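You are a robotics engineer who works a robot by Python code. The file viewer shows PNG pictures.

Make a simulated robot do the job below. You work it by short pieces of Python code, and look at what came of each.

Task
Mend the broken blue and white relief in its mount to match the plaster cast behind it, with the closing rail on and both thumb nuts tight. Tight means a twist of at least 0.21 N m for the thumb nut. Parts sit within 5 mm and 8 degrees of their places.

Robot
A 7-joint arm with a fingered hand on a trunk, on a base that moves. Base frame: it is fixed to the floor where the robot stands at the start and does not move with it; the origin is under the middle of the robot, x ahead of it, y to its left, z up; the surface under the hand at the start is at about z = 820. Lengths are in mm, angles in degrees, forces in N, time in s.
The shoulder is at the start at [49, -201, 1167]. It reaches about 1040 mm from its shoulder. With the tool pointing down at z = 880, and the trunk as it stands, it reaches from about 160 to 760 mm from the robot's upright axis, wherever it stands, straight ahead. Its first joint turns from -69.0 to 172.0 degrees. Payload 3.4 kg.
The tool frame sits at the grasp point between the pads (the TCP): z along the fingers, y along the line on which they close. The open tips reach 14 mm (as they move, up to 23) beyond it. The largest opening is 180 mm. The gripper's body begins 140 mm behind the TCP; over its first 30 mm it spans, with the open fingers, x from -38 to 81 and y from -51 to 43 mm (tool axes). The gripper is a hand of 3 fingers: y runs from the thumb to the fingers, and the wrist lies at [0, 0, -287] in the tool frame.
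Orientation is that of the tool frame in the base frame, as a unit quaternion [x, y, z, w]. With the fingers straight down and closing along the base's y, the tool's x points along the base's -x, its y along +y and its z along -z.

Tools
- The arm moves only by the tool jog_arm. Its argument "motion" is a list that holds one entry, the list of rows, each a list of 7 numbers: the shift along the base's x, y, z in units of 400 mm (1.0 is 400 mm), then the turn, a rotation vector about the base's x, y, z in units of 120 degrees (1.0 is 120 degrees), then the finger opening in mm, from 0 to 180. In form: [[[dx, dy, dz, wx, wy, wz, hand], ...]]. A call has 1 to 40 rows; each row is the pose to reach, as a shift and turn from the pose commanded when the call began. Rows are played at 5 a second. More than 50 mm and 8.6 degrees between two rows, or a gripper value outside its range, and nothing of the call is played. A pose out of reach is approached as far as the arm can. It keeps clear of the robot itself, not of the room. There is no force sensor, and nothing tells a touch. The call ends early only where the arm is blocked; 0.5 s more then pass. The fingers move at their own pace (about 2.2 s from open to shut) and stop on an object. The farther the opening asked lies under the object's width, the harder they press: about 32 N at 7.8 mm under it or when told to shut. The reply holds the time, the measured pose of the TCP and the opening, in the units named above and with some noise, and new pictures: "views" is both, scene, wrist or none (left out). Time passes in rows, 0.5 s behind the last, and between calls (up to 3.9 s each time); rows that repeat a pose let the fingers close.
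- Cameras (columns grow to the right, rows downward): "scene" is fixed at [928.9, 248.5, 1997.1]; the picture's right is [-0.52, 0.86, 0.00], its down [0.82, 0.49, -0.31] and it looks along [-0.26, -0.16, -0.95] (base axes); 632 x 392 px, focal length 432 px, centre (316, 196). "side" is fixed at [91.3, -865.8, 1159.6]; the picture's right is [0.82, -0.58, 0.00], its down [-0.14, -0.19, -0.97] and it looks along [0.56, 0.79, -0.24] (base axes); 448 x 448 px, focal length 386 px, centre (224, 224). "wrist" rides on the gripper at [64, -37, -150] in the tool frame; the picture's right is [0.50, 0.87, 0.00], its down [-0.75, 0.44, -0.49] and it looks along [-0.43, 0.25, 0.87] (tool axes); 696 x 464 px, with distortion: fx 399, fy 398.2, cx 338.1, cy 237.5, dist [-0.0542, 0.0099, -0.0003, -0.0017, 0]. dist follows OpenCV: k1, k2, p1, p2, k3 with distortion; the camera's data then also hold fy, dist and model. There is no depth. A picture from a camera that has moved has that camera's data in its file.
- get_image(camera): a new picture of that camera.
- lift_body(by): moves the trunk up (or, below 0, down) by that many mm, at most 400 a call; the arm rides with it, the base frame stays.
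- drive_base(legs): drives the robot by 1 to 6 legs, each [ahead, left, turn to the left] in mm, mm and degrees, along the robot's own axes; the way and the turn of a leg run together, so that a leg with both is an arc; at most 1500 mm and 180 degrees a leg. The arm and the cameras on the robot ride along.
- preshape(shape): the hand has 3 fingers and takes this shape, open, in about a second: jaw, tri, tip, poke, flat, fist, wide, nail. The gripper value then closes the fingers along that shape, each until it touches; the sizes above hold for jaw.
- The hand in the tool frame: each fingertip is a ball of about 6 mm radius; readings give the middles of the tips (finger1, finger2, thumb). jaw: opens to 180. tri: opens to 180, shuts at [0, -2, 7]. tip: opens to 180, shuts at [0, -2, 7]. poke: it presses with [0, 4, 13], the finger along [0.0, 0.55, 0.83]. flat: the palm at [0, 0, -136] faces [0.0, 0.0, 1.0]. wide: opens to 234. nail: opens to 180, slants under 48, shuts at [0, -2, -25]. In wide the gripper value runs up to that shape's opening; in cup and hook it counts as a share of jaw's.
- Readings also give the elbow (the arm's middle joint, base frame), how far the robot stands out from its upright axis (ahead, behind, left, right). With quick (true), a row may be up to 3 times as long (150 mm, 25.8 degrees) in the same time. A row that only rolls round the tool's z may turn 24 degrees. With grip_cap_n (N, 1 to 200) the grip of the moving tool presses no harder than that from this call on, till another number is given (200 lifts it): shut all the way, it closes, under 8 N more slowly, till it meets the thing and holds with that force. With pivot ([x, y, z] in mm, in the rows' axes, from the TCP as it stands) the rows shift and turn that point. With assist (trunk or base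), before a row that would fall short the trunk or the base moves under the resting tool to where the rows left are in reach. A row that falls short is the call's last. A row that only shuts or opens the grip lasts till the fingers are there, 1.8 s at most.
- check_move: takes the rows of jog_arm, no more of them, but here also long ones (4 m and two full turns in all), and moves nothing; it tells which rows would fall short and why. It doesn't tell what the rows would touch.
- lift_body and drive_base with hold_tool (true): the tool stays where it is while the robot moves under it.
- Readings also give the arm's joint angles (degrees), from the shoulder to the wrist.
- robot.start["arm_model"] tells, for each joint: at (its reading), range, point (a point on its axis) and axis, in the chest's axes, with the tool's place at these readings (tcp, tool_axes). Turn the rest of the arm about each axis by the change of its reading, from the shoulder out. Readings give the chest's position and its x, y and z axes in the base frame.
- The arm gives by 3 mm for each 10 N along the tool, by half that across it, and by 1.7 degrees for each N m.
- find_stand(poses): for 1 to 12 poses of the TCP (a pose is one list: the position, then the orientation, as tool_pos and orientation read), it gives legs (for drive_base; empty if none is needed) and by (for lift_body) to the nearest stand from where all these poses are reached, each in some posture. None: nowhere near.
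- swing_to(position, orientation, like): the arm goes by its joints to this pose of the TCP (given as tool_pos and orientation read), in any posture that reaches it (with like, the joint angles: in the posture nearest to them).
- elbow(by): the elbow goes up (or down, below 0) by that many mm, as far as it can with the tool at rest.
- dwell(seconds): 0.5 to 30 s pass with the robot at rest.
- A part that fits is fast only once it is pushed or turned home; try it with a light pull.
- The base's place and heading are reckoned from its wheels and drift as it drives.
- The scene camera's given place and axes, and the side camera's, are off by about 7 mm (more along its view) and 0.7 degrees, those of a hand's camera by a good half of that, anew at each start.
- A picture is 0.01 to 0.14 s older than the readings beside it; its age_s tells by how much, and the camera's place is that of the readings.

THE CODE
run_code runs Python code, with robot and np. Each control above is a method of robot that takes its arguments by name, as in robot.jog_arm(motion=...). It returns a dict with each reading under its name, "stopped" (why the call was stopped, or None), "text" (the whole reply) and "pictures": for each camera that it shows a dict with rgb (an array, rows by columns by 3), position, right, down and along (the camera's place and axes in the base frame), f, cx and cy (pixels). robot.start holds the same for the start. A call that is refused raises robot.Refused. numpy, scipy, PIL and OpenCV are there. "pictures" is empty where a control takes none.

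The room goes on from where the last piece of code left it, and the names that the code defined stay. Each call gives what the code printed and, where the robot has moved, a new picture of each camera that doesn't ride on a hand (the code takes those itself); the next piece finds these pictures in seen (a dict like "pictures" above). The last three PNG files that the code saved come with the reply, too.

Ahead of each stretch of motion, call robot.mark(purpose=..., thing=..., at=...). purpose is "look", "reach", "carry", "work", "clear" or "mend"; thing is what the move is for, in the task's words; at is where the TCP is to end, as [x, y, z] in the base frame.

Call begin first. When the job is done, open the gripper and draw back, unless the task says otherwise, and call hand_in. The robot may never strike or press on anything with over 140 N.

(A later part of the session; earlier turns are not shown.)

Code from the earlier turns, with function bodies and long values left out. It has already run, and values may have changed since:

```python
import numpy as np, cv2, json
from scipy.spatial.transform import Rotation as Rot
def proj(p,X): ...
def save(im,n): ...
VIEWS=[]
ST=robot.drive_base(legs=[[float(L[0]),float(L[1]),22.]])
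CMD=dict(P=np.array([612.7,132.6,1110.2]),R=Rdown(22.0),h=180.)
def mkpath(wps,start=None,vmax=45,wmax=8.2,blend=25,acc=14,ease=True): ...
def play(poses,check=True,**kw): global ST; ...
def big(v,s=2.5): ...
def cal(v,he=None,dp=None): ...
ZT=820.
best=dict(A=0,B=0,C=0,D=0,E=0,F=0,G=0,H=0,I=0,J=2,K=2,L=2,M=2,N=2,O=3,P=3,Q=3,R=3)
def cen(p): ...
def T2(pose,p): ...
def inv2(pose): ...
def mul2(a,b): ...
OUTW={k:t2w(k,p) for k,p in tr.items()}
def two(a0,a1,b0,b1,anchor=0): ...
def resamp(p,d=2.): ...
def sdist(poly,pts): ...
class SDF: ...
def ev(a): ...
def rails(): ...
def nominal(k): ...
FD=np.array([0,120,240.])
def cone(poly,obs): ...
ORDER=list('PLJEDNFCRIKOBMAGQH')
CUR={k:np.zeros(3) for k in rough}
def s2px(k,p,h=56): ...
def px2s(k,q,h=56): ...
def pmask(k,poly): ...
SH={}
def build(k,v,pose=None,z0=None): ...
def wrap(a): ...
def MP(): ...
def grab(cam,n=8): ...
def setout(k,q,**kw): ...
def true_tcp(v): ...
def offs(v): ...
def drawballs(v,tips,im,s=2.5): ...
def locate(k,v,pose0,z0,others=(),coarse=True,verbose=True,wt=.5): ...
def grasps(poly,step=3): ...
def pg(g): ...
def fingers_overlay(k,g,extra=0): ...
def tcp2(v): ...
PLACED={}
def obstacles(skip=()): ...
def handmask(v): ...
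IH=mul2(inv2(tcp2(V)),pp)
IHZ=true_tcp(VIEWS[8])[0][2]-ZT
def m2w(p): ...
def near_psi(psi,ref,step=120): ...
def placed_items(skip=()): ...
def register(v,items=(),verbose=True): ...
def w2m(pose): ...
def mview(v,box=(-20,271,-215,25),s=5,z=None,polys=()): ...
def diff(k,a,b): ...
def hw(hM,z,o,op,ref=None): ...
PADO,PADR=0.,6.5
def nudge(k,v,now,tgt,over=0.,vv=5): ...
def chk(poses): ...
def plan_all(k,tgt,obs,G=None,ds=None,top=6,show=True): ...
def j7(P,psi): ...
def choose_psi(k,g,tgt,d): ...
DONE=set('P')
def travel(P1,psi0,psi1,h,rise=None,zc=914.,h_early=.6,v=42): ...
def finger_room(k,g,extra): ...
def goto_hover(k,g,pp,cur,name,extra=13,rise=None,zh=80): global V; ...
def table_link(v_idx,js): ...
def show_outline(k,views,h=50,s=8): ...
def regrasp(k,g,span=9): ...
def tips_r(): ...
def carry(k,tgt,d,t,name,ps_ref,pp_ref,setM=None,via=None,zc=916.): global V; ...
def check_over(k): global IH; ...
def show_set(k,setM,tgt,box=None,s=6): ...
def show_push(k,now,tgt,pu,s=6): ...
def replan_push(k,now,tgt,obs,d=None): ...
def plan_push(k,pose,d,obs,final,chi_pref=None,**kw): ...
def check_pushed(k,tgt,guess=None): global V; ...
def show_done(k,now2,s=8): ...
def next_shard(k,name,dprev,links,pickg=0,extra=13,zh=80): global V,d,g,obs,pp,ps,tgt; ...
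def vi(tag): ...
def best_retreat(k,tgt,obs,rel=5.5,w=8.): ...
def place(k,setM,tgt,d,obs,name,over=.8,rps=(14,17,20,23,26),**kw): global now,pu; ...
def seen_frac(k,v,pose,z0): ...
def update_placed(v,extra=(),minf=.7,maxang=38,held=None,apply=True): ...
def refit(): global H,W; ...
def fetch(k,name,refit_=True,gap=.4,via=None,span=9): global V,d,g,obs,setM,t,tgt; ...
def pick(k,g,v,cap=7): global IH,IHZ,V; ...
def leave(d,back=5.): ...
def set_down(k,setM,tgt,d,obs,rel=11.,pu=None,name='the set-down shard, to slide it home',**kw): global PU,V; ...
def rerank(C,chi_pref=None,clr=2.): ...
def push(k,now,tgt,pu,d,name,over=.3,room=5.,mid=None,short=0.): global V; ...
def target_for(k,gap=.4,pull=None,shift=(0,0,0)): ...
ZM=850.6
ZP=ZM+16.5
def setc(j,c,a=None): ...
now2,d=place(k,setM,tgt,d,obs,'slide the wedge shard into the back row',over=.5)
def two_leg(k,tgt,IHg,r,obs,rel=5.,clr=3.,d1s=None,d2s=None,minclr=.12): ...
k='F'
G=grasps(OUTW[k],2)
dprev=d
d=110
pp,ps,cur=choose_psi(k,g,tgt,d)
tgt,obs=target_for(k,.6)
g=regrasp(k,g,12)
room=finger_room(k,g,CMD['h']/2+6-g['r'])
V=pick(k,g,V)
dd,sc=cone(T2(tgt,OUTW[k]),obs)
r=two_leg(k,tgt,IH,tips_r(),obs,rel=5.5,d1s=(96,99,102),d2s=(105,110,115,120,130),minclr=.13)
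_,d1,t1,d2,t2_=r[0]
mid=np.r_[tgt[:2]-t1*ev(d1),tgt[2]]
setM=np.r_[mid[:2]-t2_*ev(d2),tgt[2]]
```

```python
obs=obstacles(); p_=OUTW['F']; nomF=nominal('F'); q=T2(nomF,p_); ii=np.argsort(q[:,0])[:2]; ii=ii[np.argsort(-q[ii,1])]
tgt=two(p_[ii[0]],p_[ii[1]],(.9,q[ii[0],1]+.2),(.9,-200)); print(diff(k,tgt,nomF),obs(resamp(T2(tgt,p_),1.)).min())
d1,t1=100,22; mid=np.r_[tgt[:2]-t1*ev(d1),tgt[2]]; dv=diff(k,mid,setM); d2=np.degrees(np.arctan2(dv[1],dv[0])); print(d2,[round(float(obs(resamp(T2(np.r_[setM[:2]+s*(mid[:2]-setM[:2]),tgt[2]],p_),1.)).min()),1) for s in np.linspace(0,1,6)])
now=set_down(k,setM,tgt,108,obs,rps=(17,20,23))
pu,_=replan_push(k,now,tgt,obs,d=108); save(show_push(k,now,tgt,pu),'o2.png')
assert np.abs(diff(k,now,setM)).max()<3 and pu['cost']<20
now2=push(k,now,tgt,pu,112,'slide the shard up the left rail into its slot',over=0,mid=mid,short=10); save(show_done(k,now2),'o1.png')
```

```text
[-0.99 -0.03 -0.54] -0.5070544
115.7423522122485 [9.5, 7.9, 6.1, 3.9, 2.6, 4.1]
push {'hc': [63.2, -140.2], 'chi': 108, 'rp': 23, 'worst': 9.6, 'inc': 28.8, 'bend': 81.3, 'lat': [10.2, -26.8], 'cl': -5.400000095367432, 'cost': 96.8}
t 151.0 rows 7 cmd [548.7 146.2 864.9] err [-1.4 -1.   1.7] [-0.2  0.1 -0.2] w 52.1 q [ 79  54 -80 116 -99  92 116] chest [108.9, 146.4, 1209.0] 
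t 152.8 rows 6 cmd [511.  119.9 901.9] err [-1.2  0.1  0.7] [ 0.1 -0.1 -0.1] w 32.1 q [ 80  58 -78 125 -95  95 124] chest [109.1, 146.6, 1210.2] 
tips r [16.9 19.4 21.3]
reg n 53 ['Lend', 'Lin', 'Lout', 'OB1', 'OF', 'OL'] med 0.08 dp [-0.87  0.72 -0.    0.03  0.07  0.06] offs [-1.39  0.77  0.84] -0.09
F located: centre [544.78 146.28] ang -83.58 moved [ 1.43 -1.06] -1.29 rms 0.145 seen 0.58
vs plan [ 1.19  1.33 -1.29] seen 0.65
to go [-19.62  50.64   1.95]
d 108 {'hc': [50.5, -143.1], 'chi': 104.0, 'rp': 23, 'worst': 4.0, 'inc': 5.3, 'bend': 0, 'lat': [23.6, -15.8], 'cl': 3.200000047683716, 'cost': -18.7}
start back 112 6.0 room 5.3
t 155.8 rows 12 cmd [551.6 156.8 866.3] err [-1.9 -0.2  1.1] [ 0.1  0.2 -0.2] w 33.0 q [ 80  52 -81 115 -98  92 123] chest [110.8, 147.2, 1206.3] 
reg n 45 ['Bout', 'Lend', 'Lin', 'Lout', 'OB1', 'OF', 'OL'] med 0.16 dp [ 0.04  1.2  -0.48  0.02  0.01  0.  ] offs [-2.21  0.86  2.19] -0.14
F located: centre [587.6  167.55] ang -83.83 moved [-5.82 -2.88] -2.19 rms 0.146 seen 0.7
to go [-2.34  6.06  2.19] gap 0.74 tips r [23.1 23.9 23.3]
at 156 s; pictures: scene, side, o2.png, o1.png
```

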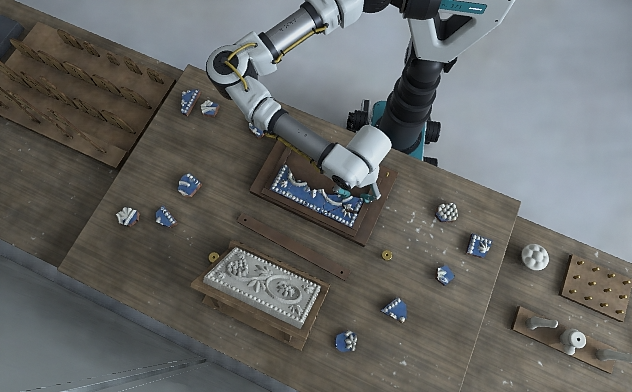

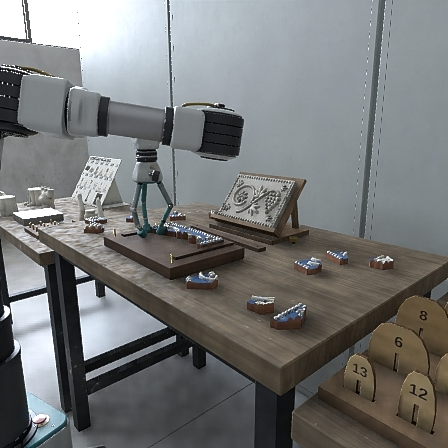

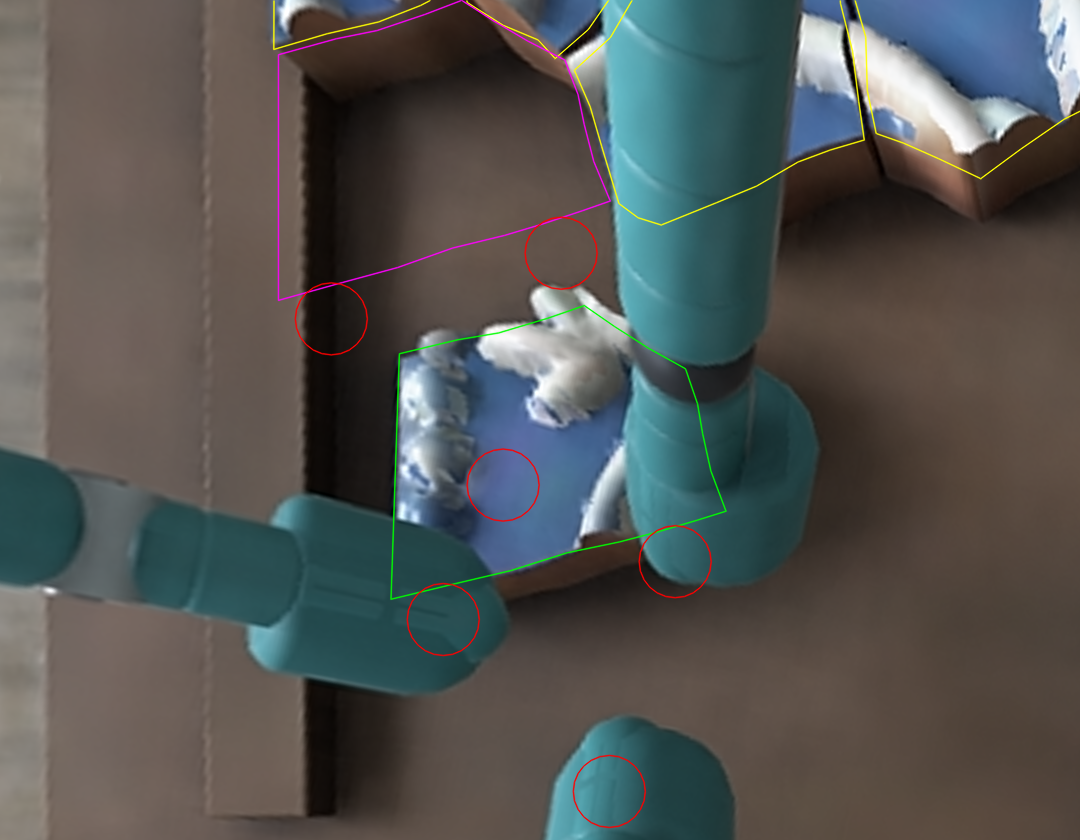

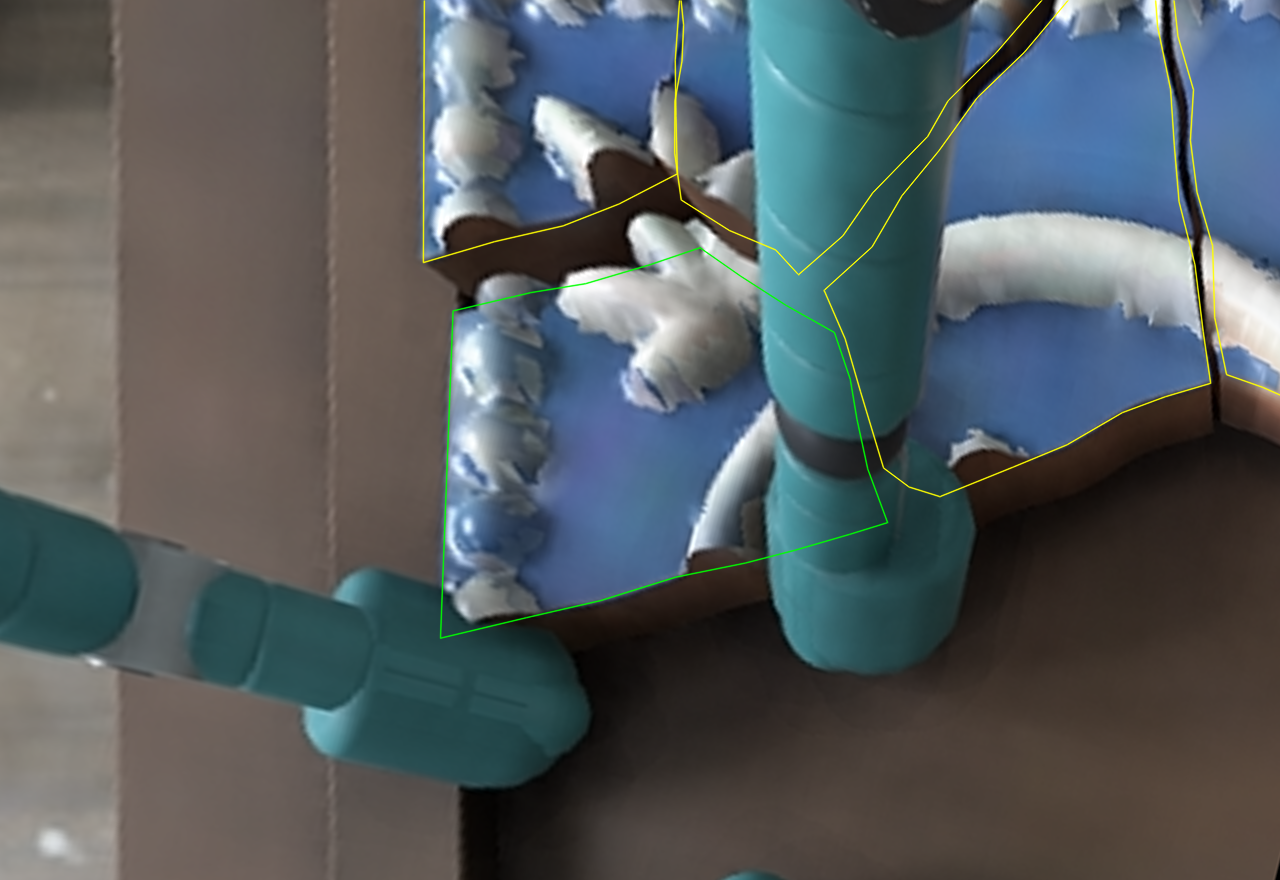

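```python
def tipsM(v):
    P,R=true_tcp(v); X=P+R.apply(np.array(v['st']['fingertips'])); return T2(inv2(MP()),X[:,:2]),X[:,2]-ZM
f,zf_=tipsM(V); print(f.round(1),zf_.round(1),'dist to F',sdist(T2(now2,OUTW[k]),f).round(2),'hand',w2m(tcp2(V)).round(1))
h0=np.r_[pu['hc'],pu['chi']+180]; print('planned end',mul2(tgt,mul2(inv2(now),h0)).round(1))
for tg,kk in(('N_push','N'),('D_push','D'),('J_push','J'),('L_push','L')):
    f_,z_=tipsM(VIEWS[vi(tg)]); print(tg,sdist(T2(PLACED[kk],OUTW[kk]),f_).round(1),z_.round(1))
im=big(V).clip(0,255).astype(np.uint8).copy(); drawballs(V,ST['fingertips'],im); save(im,'o1.png')
```

```text
[[  40.5 -124.9]
 [  10.4  -97.2]
 [  49.7  -86.1]] [11.7 11.   9.8] dist to F [44.5  10.2   8.94] hand [  33.6 -102.9  165.9]
planned end [ 32.  -92.2 285.9]
N_push [ 6.7  5.  23.7] [10.2  9.6  9.8]
D_push [ 6.7 29.1  6.1] [10.6 10.9 10.6]
J_push [ 6.1 36.4  5.8] [11.   9.9  9.9]
L_push [ 6.4 33.   6.2] [10.2 10.4  9.5]
at 156 s; pictures: o1.png
```

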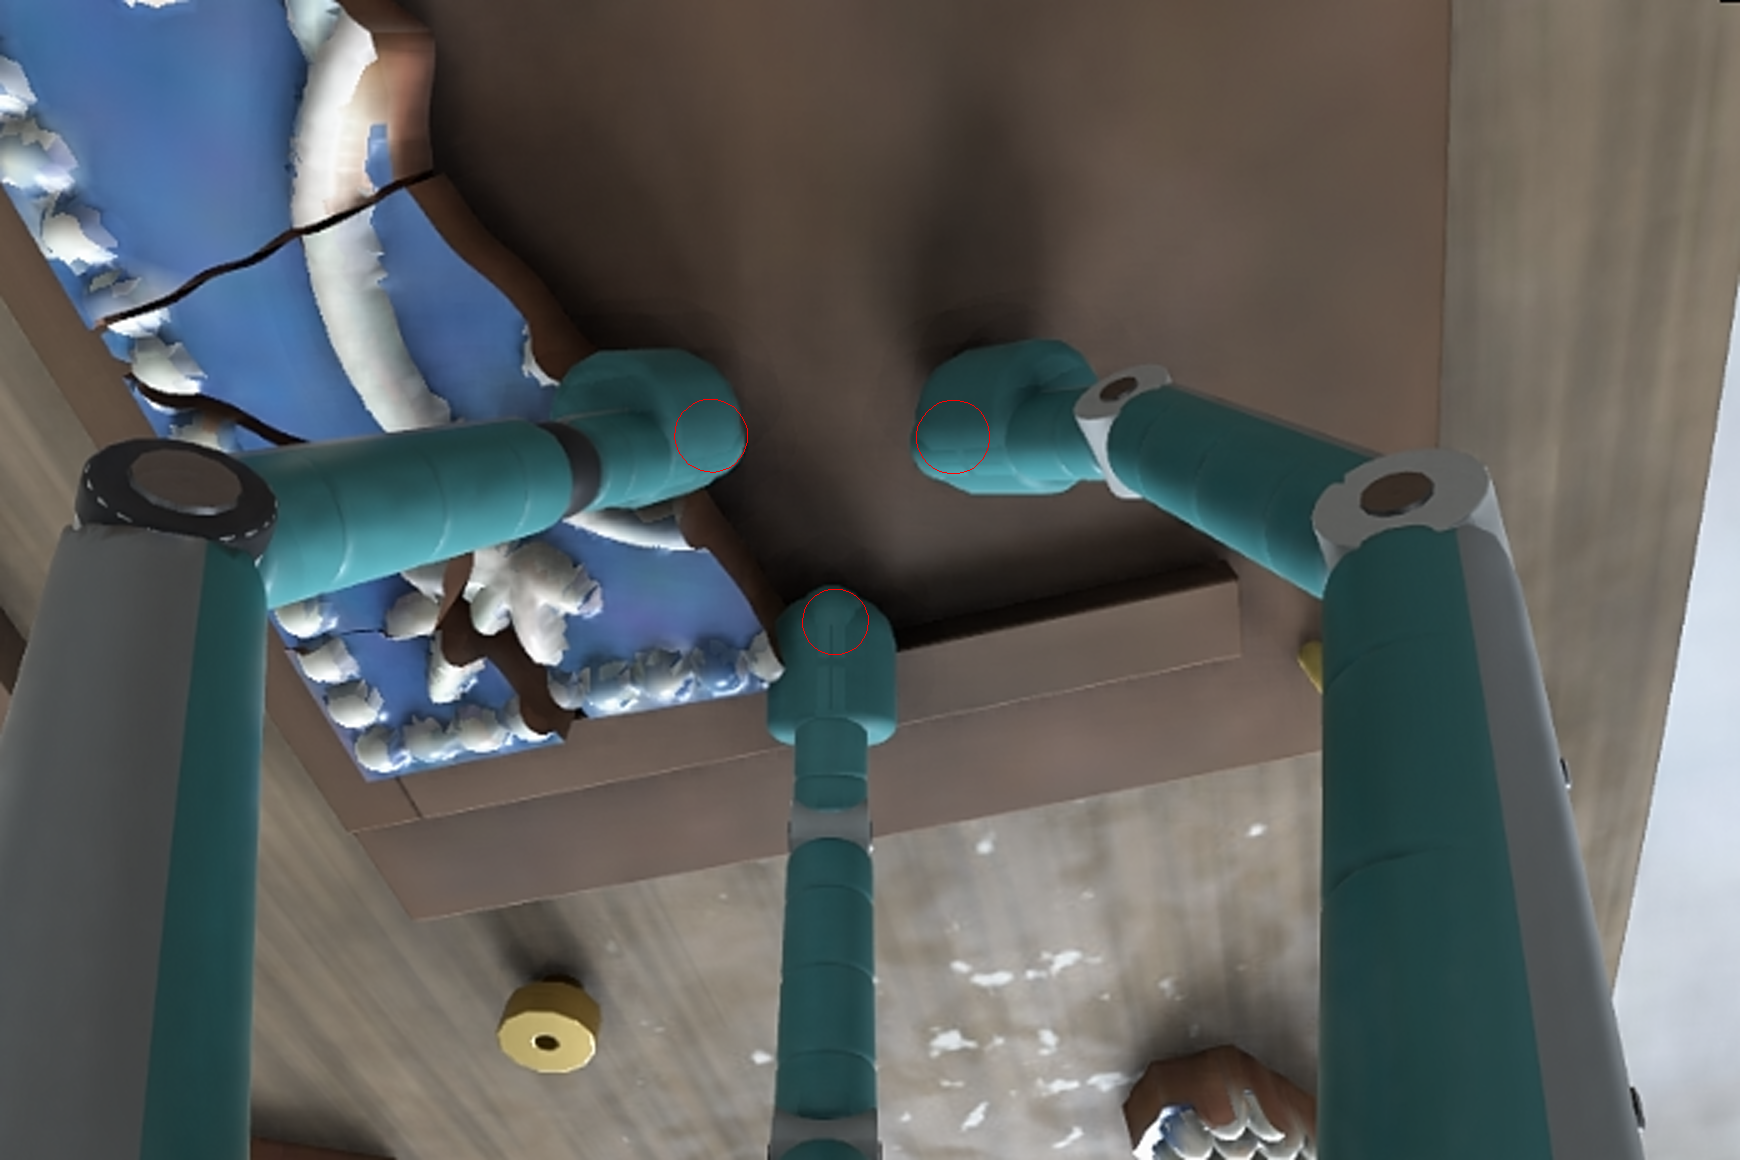

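```python
def hand_to(hM,vv=4):
    cur=tcp2(V); w1=mul2(MP(),hM)
    return mkpath([dict(P=CMD['P']+np.r_[w1[:2]-cur[:2],0],R=Rot.from_euler('z',wrap(near_psi(w1[2],cur[2])-cur[2]),degrees=True)*CMD['R'],v=vv)])
hend=mul2(tgt,mul2(inv2(now),h0))
play(hand_to(hend+[0.2,-.3,0]))
now2=check_pushed(k,tgt); f,_=tipsM(V); print(sdist(T2(now2,OUTW[k]),f).round(1)); update_placed(V,extra=[(k,mul2(MP(),now2),ZM)],minf=.6,maxang=42); save(show_done(k,now2),'o1.png')
```

```text
t 156.9 rows 3 cmd [561.8 159.1 866.3] err [-4.2 -0.5  2. ] [ 0.   0.3 -0.1] w 33.0 q [ 80  52 -81 113 -98  92 121] chest [110.4, 147.3, 1206.3] 
reg n 46 ['Bout', 'Lin', 'Lout', 'OB1', 'OF', 'OL'] med 0.15 dp [-0.09  0.56 -0.17  0.05 -0.02  0.01] offs [-2.93  0.29  2.01] -0.09
F located: centre [595.06 171.03] ang -81.62 moved [1.63 0.61] 0.02 rms 0.15 seen 0.72
to go [ 0.46 -1.68 -0.02] gap -1.36 tips r [23.1 21.6 23.3]
[43.2 11.2  8.4]
placed moved {'P': [-0.1, 0.44, -0.11], 'N': [0.19, 0.4, 0.08]}
at 157 s; pictures: scene, side, o1.png
```

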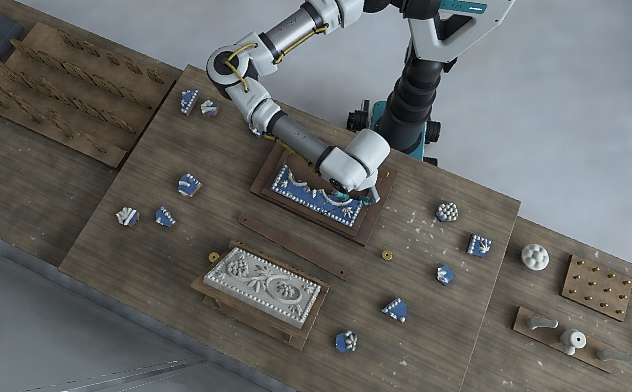

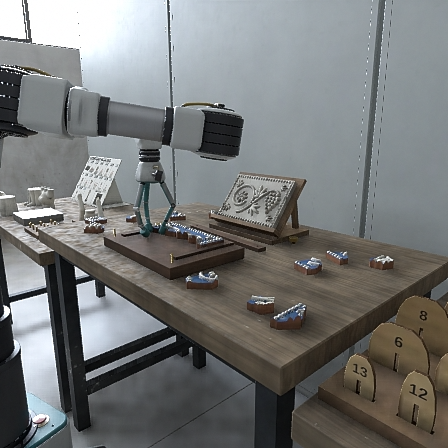

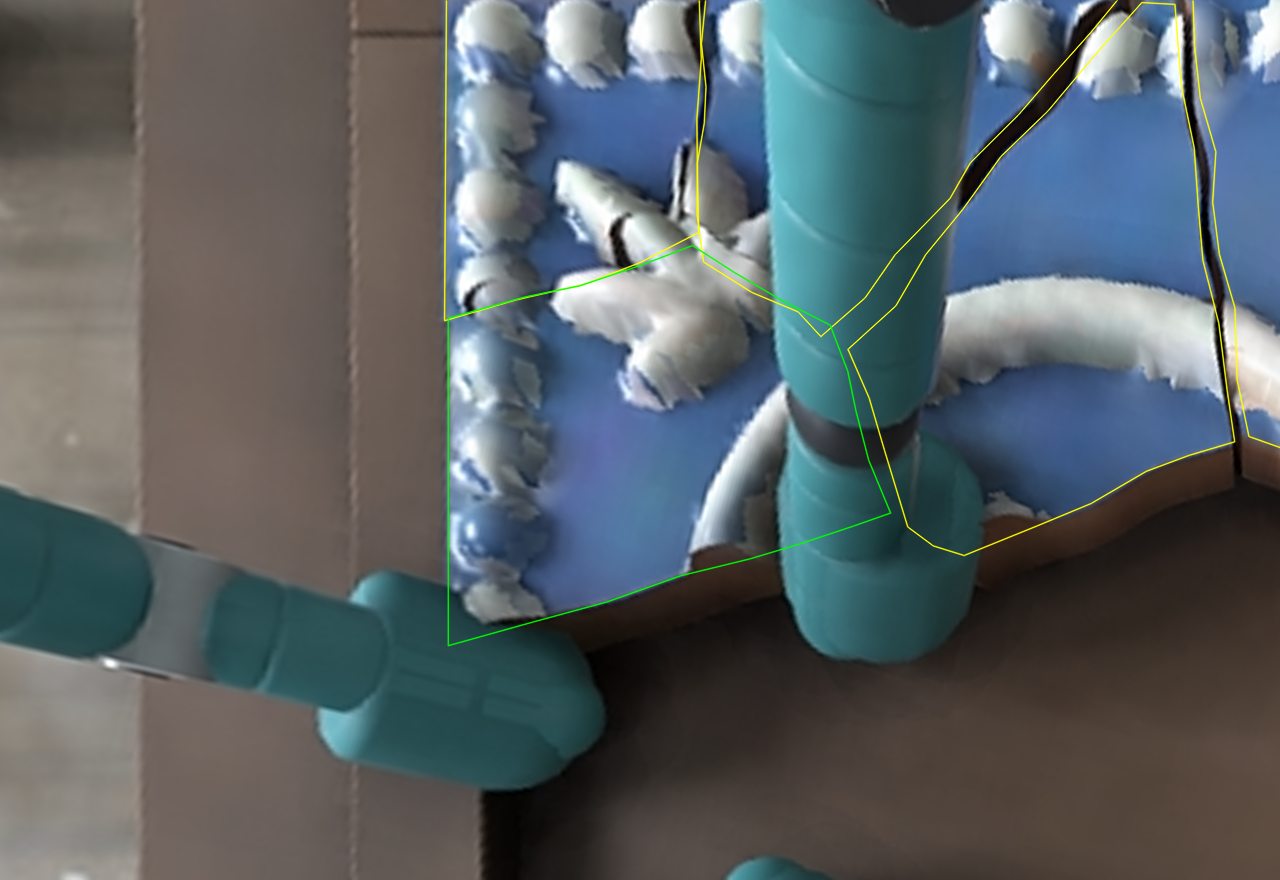

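```python
PLACED['F']=now2; DONE.add('F')
S2=grab('side',8); P,R=true_tcp(V); u=proj(S2,P).astype(int)
im=cv2.resize(S2['rgb'][u[1]-70:u[1]+20,u[0]-45:u[0]+45],None,fx=10,fy=10,interpolation=cv2.INTER_CUBIC)*1.3; save(im,'o1.png')
im=big(V,3).clip(0,255).astype(np.uint8).copy(); c=cal(V)
for tp in np.array(ST['fingertips']):
    e=np.r_[tp[:2]/np.linalg.norm(tp[:2]),0]
    for hgt in (0,7,14,21,28,35,42):
        for ro,col in((0,(255,0,0)),(-6,(255,255,0))):
            q=(proj(c,P+R.apply(tp+[0,0,-hgt]+ro*e))+.5)*3; cv2.circle(im,tuple(q.astype(int)),2,col,-1)
save(im[350:1100,500:1600],'o2.png')
# contact distances in all pushes, by direction from the finger's outward radial
for tg,kk,pose in(('P_push2','P',None),('L_push','L',None),('J_push','J',None),('E_push','E',None),('D_push','D',None),('N_push','N',None),('F_push','F',None)):
    v=VIEWS[vi(tg)]; f_,z_=tipsM(v); pose=w2m(locate(kk,v,mul2(MP(),PLACED[kk]),ZM,others=[it for it in placed_items([kk]) if ORDER.index(it[0])<ORDER.index(kk)],coarse=False,verbose=False)); S=resamp(T2(pose,OUTW[kk]),.5); hc=w2m(tcp2(v))[:2]
    for q in f_:
        dd=np.linalg.norm(S-q,axis=1); i=dd.argmin()
        if dd[i]<14:
            e=(q-hc)/np.linalg.norm(q-hc); s_=s2px(kk,T2(inv2(pose),S[i])); print(tg,'dist',dd[i].round(1),'angle',np.degrees(np.arccos((S[i]-q)@e/dd[i])).round(),'relief there',SH[kk]['hr'][int(s_[1]),int(s_[0])].round(1),'r',np.linalg.norm(q-hc).round())
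```

```text
P_push2 dist 5.8 angle 91.0 relief there 0.0 r 18.0
P_push2 dist 4.4 angle 93.0 relief there 0.0 r 17.0
L_push dist 5.6 angle 98.0 relief there 7.7 r 24.0
L_push dist 5.1 angle 95.0 relief there 0.0 r 25.0
J_push dist 5.8 angle 91.0 relief there 0.3 r 27.0
J_push dist 5.9 angle 80.0 relief there 0.0 r 26.0
E_push dist 9.8 angle 67.0 relief there 0.0 r 14.0
E_push dist 10.0 angle 52.0 relief there 0.0 r 12.0
D_push dist 6.8 angle 121.0 relief there 2.8 r 24.0
D_push dist 6.1 angle 122.0 relief there 2.9 r 24.0
N_push dist 6.9 angle 122.0 relief there 4.4 r 24.0
N_push dist 4.7 angle 109.0 relief there 0.0 r 22.0
F_push dist 11.2 angle 66.0 relief there 5.5 r 22.0
F_push dist 8.3 angle 63.0 relief there 0.0 r 23.0
at 157 s; pictures: o1.png, o2.png
```

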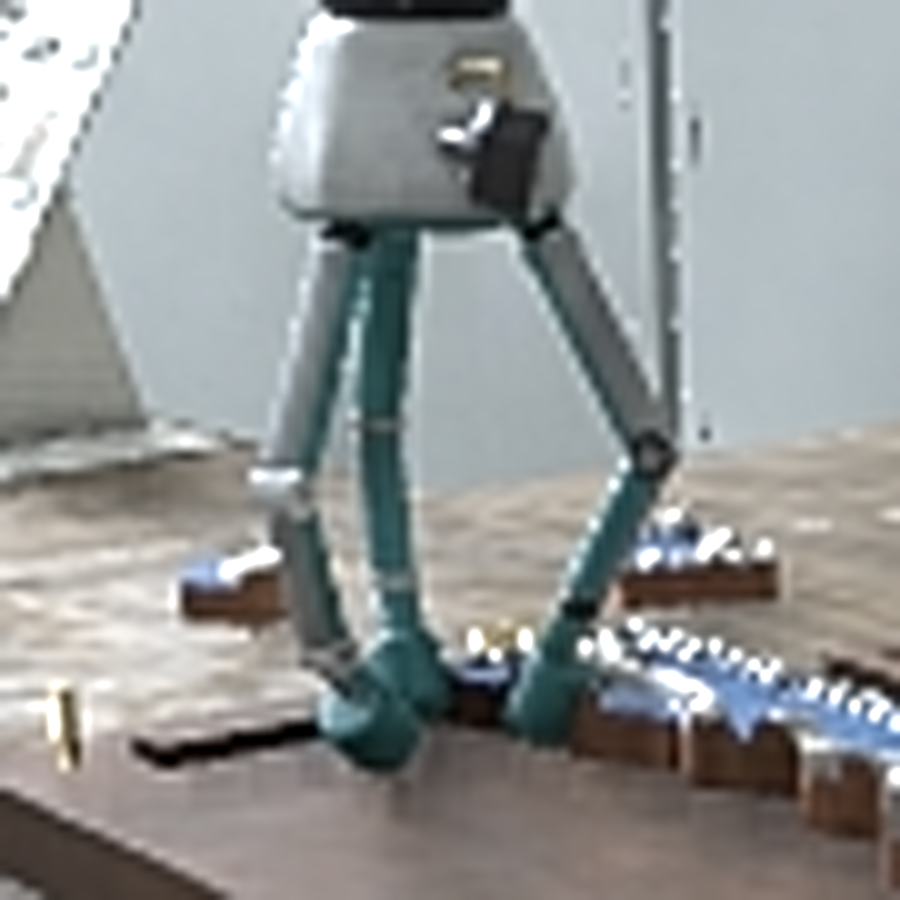

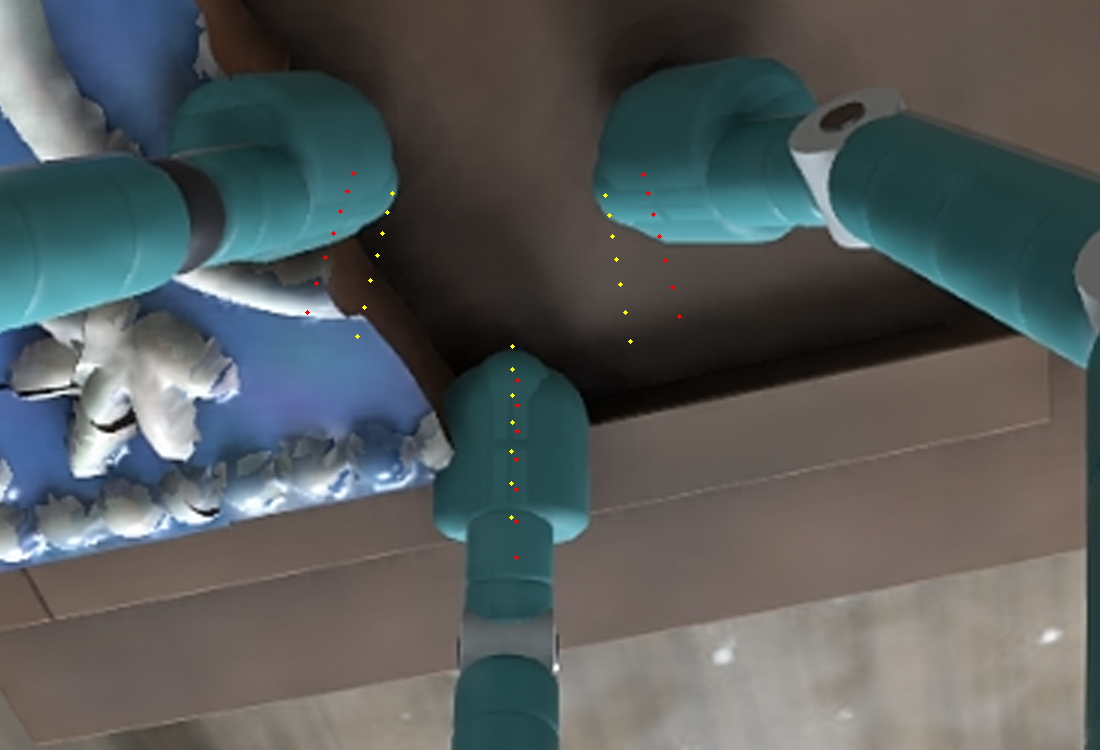

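```python
def lean(r): return np.tan(np.radians(np.interp(r,[6,14,23,36,60,96],[38,35,30,24,14,0])))
class OBS:
    def __init__(s,skip=()):
        box=(-80,330,-290,60); sh=[T2(p,OUTW[j]) for j,p in PLACED.items() if j not in skip]
        s.all=SDF(rails()+sh,box,.25); s.tall=SDF(rails()[3:]+sh,box,.25)
    def __call__(s,p): return s.all(p)
    def finger(s,c,e,r):
        """room left round leaning fingers whose tips are at radius r along e"""
        c=np.asarray(c); return np.minimum(s.all(c+r*e),s.tall(c+(r+lean(r)*11+.7)*e))-6
def obstacles(skip=()): return OBS(skip)
def retreat(k,tgt,IH,r,d,obs,clr=2.5,rel=4.):
    t2=mul2(tgt,inv2(IH)); S=resamp(T2(tgt,OUTW[k]),1.); e=ev(t2[2]+FD)
    for t in np.arange(5,100,.5):
        sh=-t*ev(d)
        if obs(S+sh).min()>=3 and obs.finger(t2[:2]+sh,e,r+rel).min()>=clr: return t
    return 999
def relief_polys(k,thr=3.):
    m=((SH[k]['hr']>thr)&pmask(k,OUTW[k])).astype(np.uint8); cs,_=cv2.findContours(m,cv2.RETR_EXTERNAL,cv2.CHAIN_APPROX_SIMPLE); return [px2s(k,c[:,0]) for c in cs if len(c)>2]
def plan_push(k,pose,d,obs,final,pad=None,rps=(14,17,20,23,26),dchi=range(-40,41,3),chi_pref=None,clr=1.5):
    pr=5.7; poly=T2(pose,OUTW[k]); c0=cen(poly); box=(c0[0]-110,c0[0]+110,c0[1]-110,c0[1]+110); sd=SDF([poly],box); sr=SDF([T2(pose,p) for p in relief_polys(k)],box)
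    e=ev(d); l=ev(d+90); ts=np.arange(-95,20,.25); out=[]; M=mul2(final,inv2(pose)); lams=np.arange(-24,24.1,.5)
    S=resamp(poly,.5); tS=np.roll(S,-3,0)-np.roll(S,3,0); nS=np.c_[tS[:,1],-tS[:,0]]; nS/=np.linalg.norm(nS,axis=1)[:,None]
    for rp in rps:
        D0,D1=lean(rp)*7+.7,lean(rp)*12+.7
        for dc in dchi:
            chi=d+dc; eo=ev(chi+np.array([60,-60,180.])); X=c0+lams[:,None,None,None]*l+(rp*eo)[None,:2,None]+ts[None,None,:,None]*e; E=eo[None,:2,None]
            D=np.minimum(np.minimum(sd(X),sd(X+D0*E)),sr(X+D1*E)); hitm=D<pr; okk=hitm.any(2).all(1); tt=ts[hitm.argmax(2)]; df=tt[:,0]-tt[:,1]
            for i in range(len(lams)):
                if not okk[i] or abs(df[i])>.26: continue
                hc=c0+lams[i]*l+tt[i].mean()*e; fc=hc+rp*eo[:2]; fo=fc+D0*eo[:2]; use=np.where((sd(fo)<sd(fc))[:,None],fo,fc)
                ii=np.linalg.norm(S[None]-use[:,None],axis=-1).argmin(1); cp=S[ii]; n=sd.n(use,1.5); lat=(cp-c0)@l
                if lat[0]<4 or lat[1]>-4: continue
                w=(cp[1]-cp[0]); w/=np.linalg.norm(w); worst=0
                for sh in(-3,3):
                    a=(sh-lat[1])/(lat[0]-lat[1]); lam=np.linspace(-1,1,81)[:,None]; f1=a*e+lam*w; f2=(1-a)*e-lam*w
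                    an=np.maximum(np.arccos(np.clip((f1@-n[0])/np.linalg.norm(f1,axis=1),-1,1)),np.arccos(np.clip((f2@-n[1])/np.linalg.norm(f2,axis=1),-1,1))); worst=max(worst,np.degrees(an.min()))
                inc=np.degrees(np.arccos(np.clip(-n@e,-1,1))).max(); bend=max(0,max(np.degrees(np.arccos(np.clip(nS[(j-7)%len(S)]@nS[(j+7)%len(S)],-1,1))) for j in ii)-12)
                hf=T2(M,hc); ef=ev(chi+M[2]+np.array([60,-60,180.])); cl=min(obs.finger(hc+s*(hf-hc),ef,rp).min() for s in np.linspace(-.2,1,8))
                out.append(dict(hc=hc,chi=chi,rp=rp,worst=worst,inc=inc,bend=bend,lat=lat,cl=cl,lean=float((sd(fc)-pr).max())))
    C=rerank(out,chi_pref,clr)
    for c in C: c['cost']+=.8*c['lean']
    return sorted(C,key=lambda a:a['cost'])
def push(k,now,tgt,pu,d,name,over=.3,room=4.,mid=None,short=0.):
    global V
    o,op=offs(V); h0=np.r_[pu['hc'],pu['chi']+180]; rel=mul2(inv2(now),h0); h1=mul2(tgt,rel); ob=obstacles(); poly=T2(now,OUTW[k]); eo=ev(pu['chi']+np.array([60,-60,180.])); rp=pu['rp']; F=h0[:2]+rp*eo
    opts=[]
    for a in d+np.arange(-40,41,10):
        for L in np.arange(5,15,.5):
            f=F-L*ev(a); r_=min(sdist(poly,f).min()-6,sdist(poly,f+(lean(rp)*9+.7)*eo).min()-6,ob.finger(h0[:2]-L*ev(a),eo,rp).min()+1.5)
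            if r_>=room: opts.append((L+.03*abs(a-d),a,L,r_)); break
        else: opts.append((100-r_,a,L,r_))
    _,a,L,r_=min(opts); back=np.r_[-L*ev(a),0]; print('start back',round(a),L,'room',round(r_,1)); assert r_>2.5
    last=h0 if mid is None else mul2(mid,rel); e=h1[:2]-last[:2]; e/=np.linalg.norm(e); h1=h1+np.r_[(over-short)*e,0]
    robot.mark(purpose='work',thing=name,at=[*m2w(h1[:2]),ZP])
    w=[dict(hw(h0+back,ZM+46,o,op),h=2*(rp-6),v=20,b=4,hk=2),dict(hw(h0+back,ZP,o,op),v=10,b=2.5),dict(hw(h0,ZP,o,op),v=7,b=2)]
    if mid is not None: w.append(dict(hw(last,ZP,o,op),v=7,b=4))
    w.append(dict(hw(h1,ZP,o,op),v=7))
    play(mkpath(w))
    return check_pushed(k,tgt)
OFF=np.array([-1.5,.6,1.5]); d=104
next_shard('C','relief shard with the left arc of the spiral',d,(0,vi('E_hover'),vi('D_hover')))
save(show_outline('C',[V,VIEWS[0]],h=48),'o1.png'); save(big(V,2),'o2.png')
```

```text
C cone 89.0 158.0 centre 123.0
   27.7 t 23.0 d 123 {'psi': 98.0, 'c': [516.0, -190.5], 'r': 30.1, 'ang': 13.6, 'worst': 13.6, 'bend': 3.7, 'off': 5.4, 'cost': 18.5}
   27.7 t 23.0 d 123 {'psi': 96.0, 'c': [515.9, -190.8], 'r': 30.0, 'ang': 11.9, 'worst': 15.4, 'bend': 3.6, 'off': 5.4, 'cost': 18.5}
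   29.5 t 22.5 d 123 {'psi': 100.0, 'c': [516.1, -190.3], 'r': 30.0, 'ang': 15.6, 'worst': 15.6, 'bend': 3.7, 'off': 5.4, 'cost': 20.5}
   30.6 t 23.0 d 123 {'psi': 94.0, 'c': [515.9, -190.9], 'r': 30.0, 'ang': 13.9, 'worst': 18.8, 'bend': 4.9, 'off': 5.5, 'cost': 21.4}
yaw options [(np.float64(212.0), np.float64(218.0), np.float64(157.0), np.float64(81.0))] j7=0 at 154 202
room [24.3 12.8]
t 162.1 rows 23 cmd [ 517.5 -191.1  900. ] err [-2.1  0.2  0.5] [ 0.2  0.  -0.2] w 73.1 q [ 79 111 -83 123 -89  82 -64] chest [107.4, 144.4, 1211.5] 
tips r [43.5 42.6 42.7]
table matches 31 dp [ 1.74  1.03 -0.27  0.03 -0.03  0.09] offs [-0.49  0.83  0.79]
C located: centre [ 511.33 -188.94] ang -0.21 moved [ 0.5  -0.04] -0.21 rms 0.174 seen 1.0
at 162 s; pictures: scene, side, o1.png, o2.png
```

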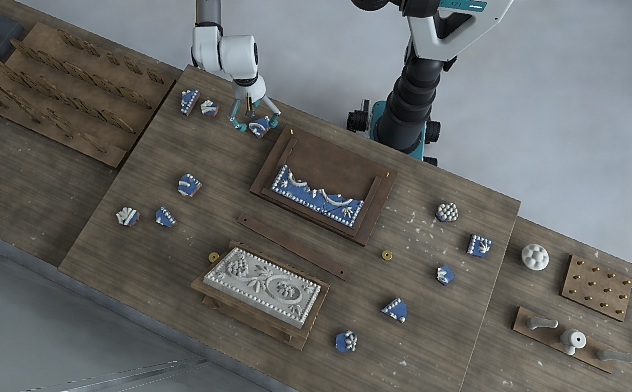

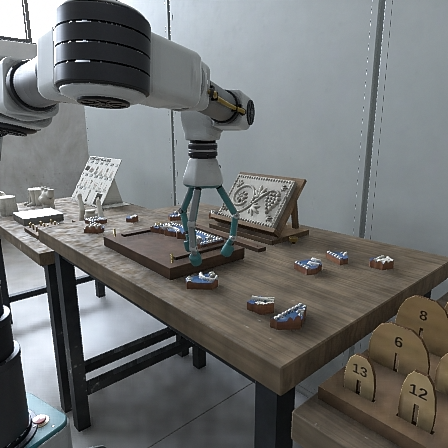

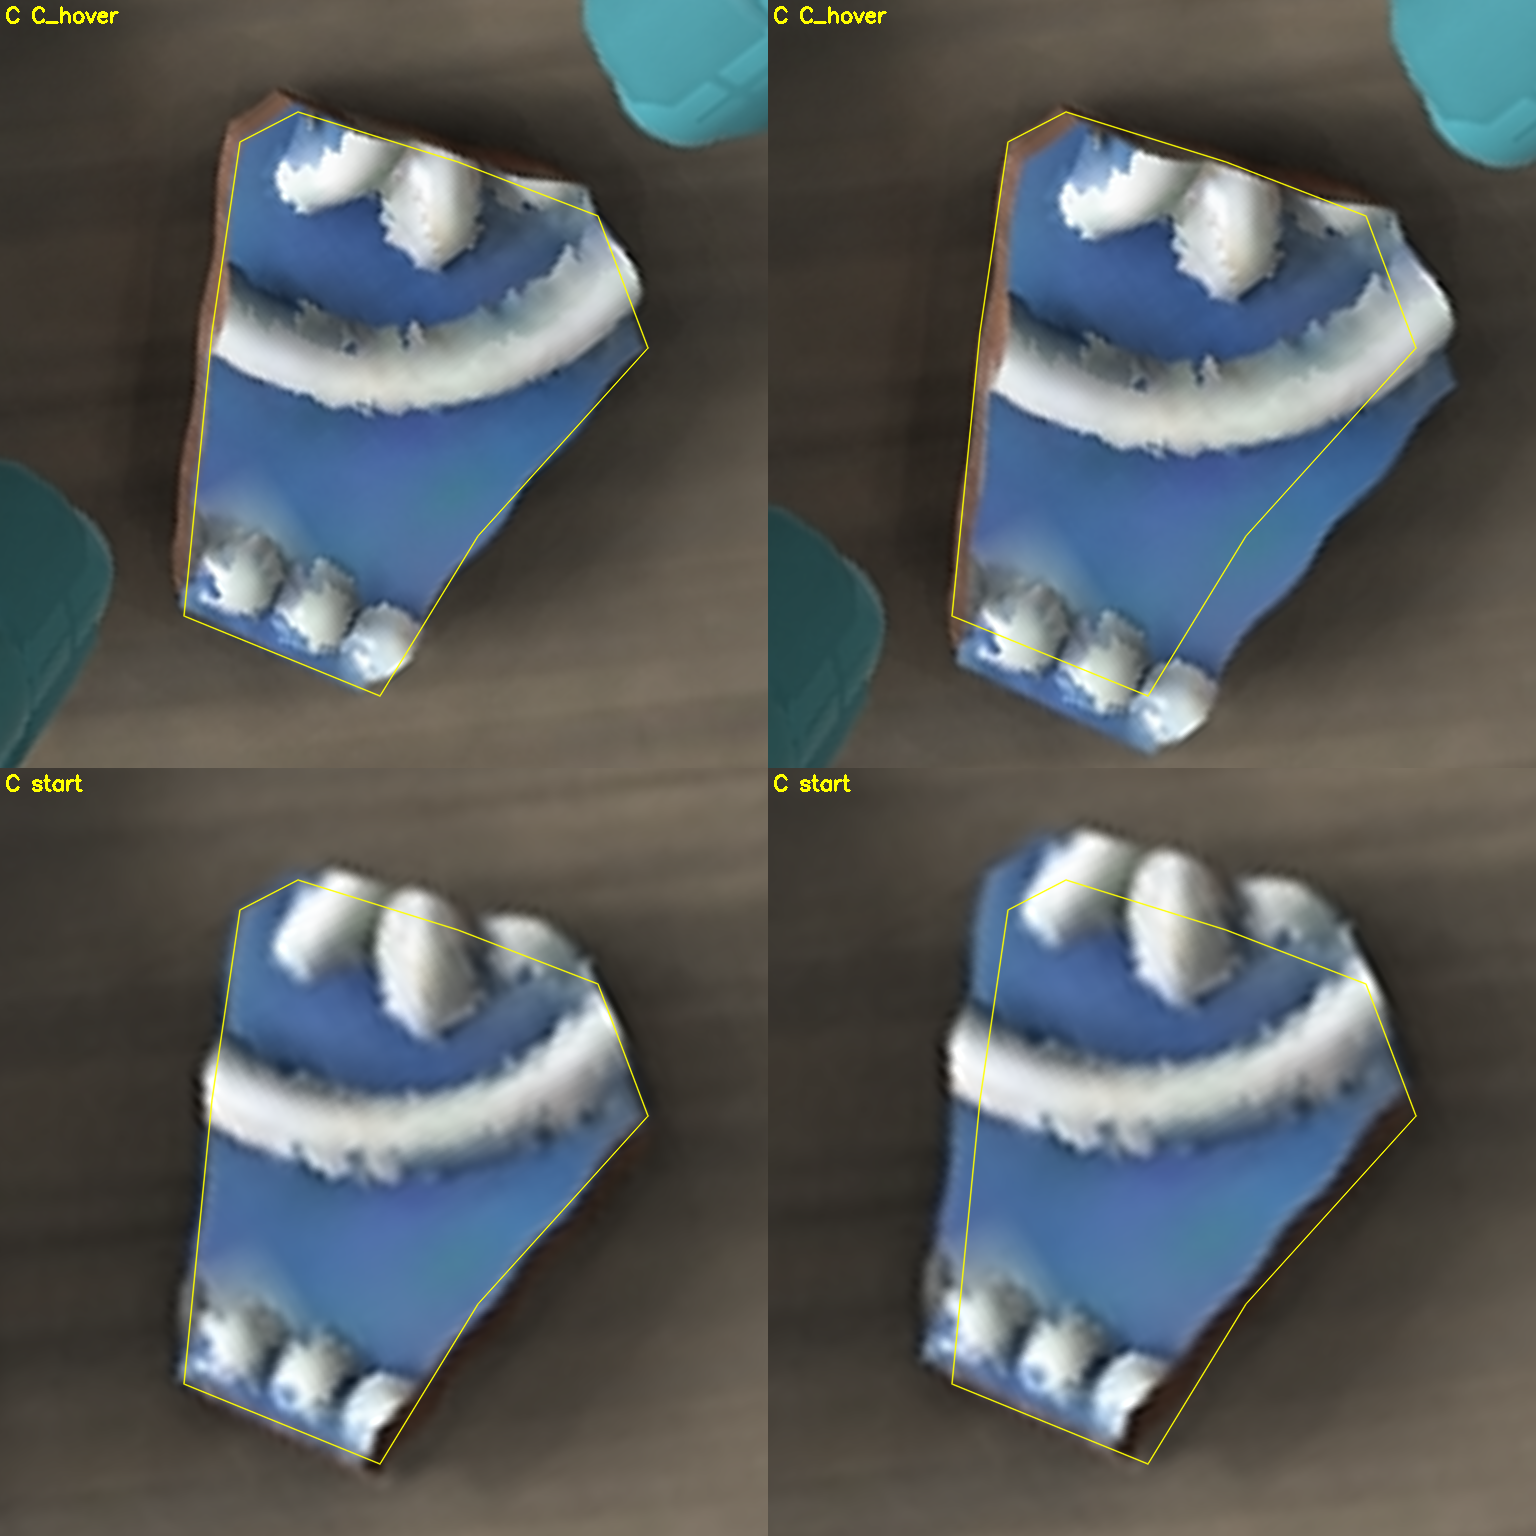

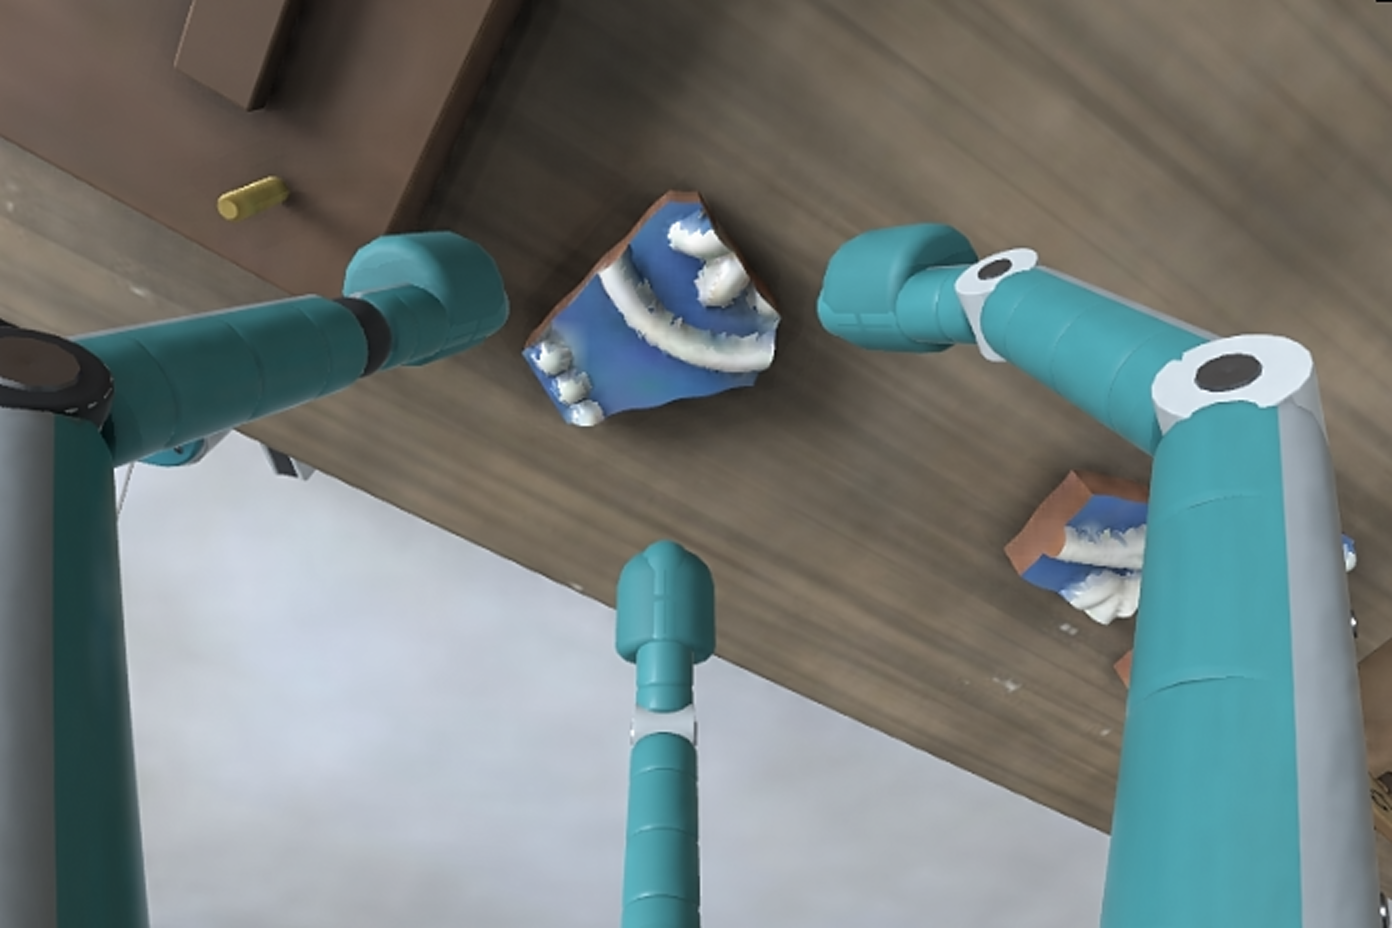

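```python
k='C'
setout('C',[(297,107),(240,142),(228,200),(226,260),(212,340),(205,420),(197,490),(188,560),(184,608),(370,694),(405,655),(430,610),(470,560),(505,520),(540,468),(585,415),(644,345),(622,270),(590,205),(575,185),(500,170),(420,145),(350,127)],h=48)
save(show_outline(k,[V,VIEWS[best[k]]],h=48),'o1.png')
import inspect
```

```text
at 162 s; pictures: o1.png
```

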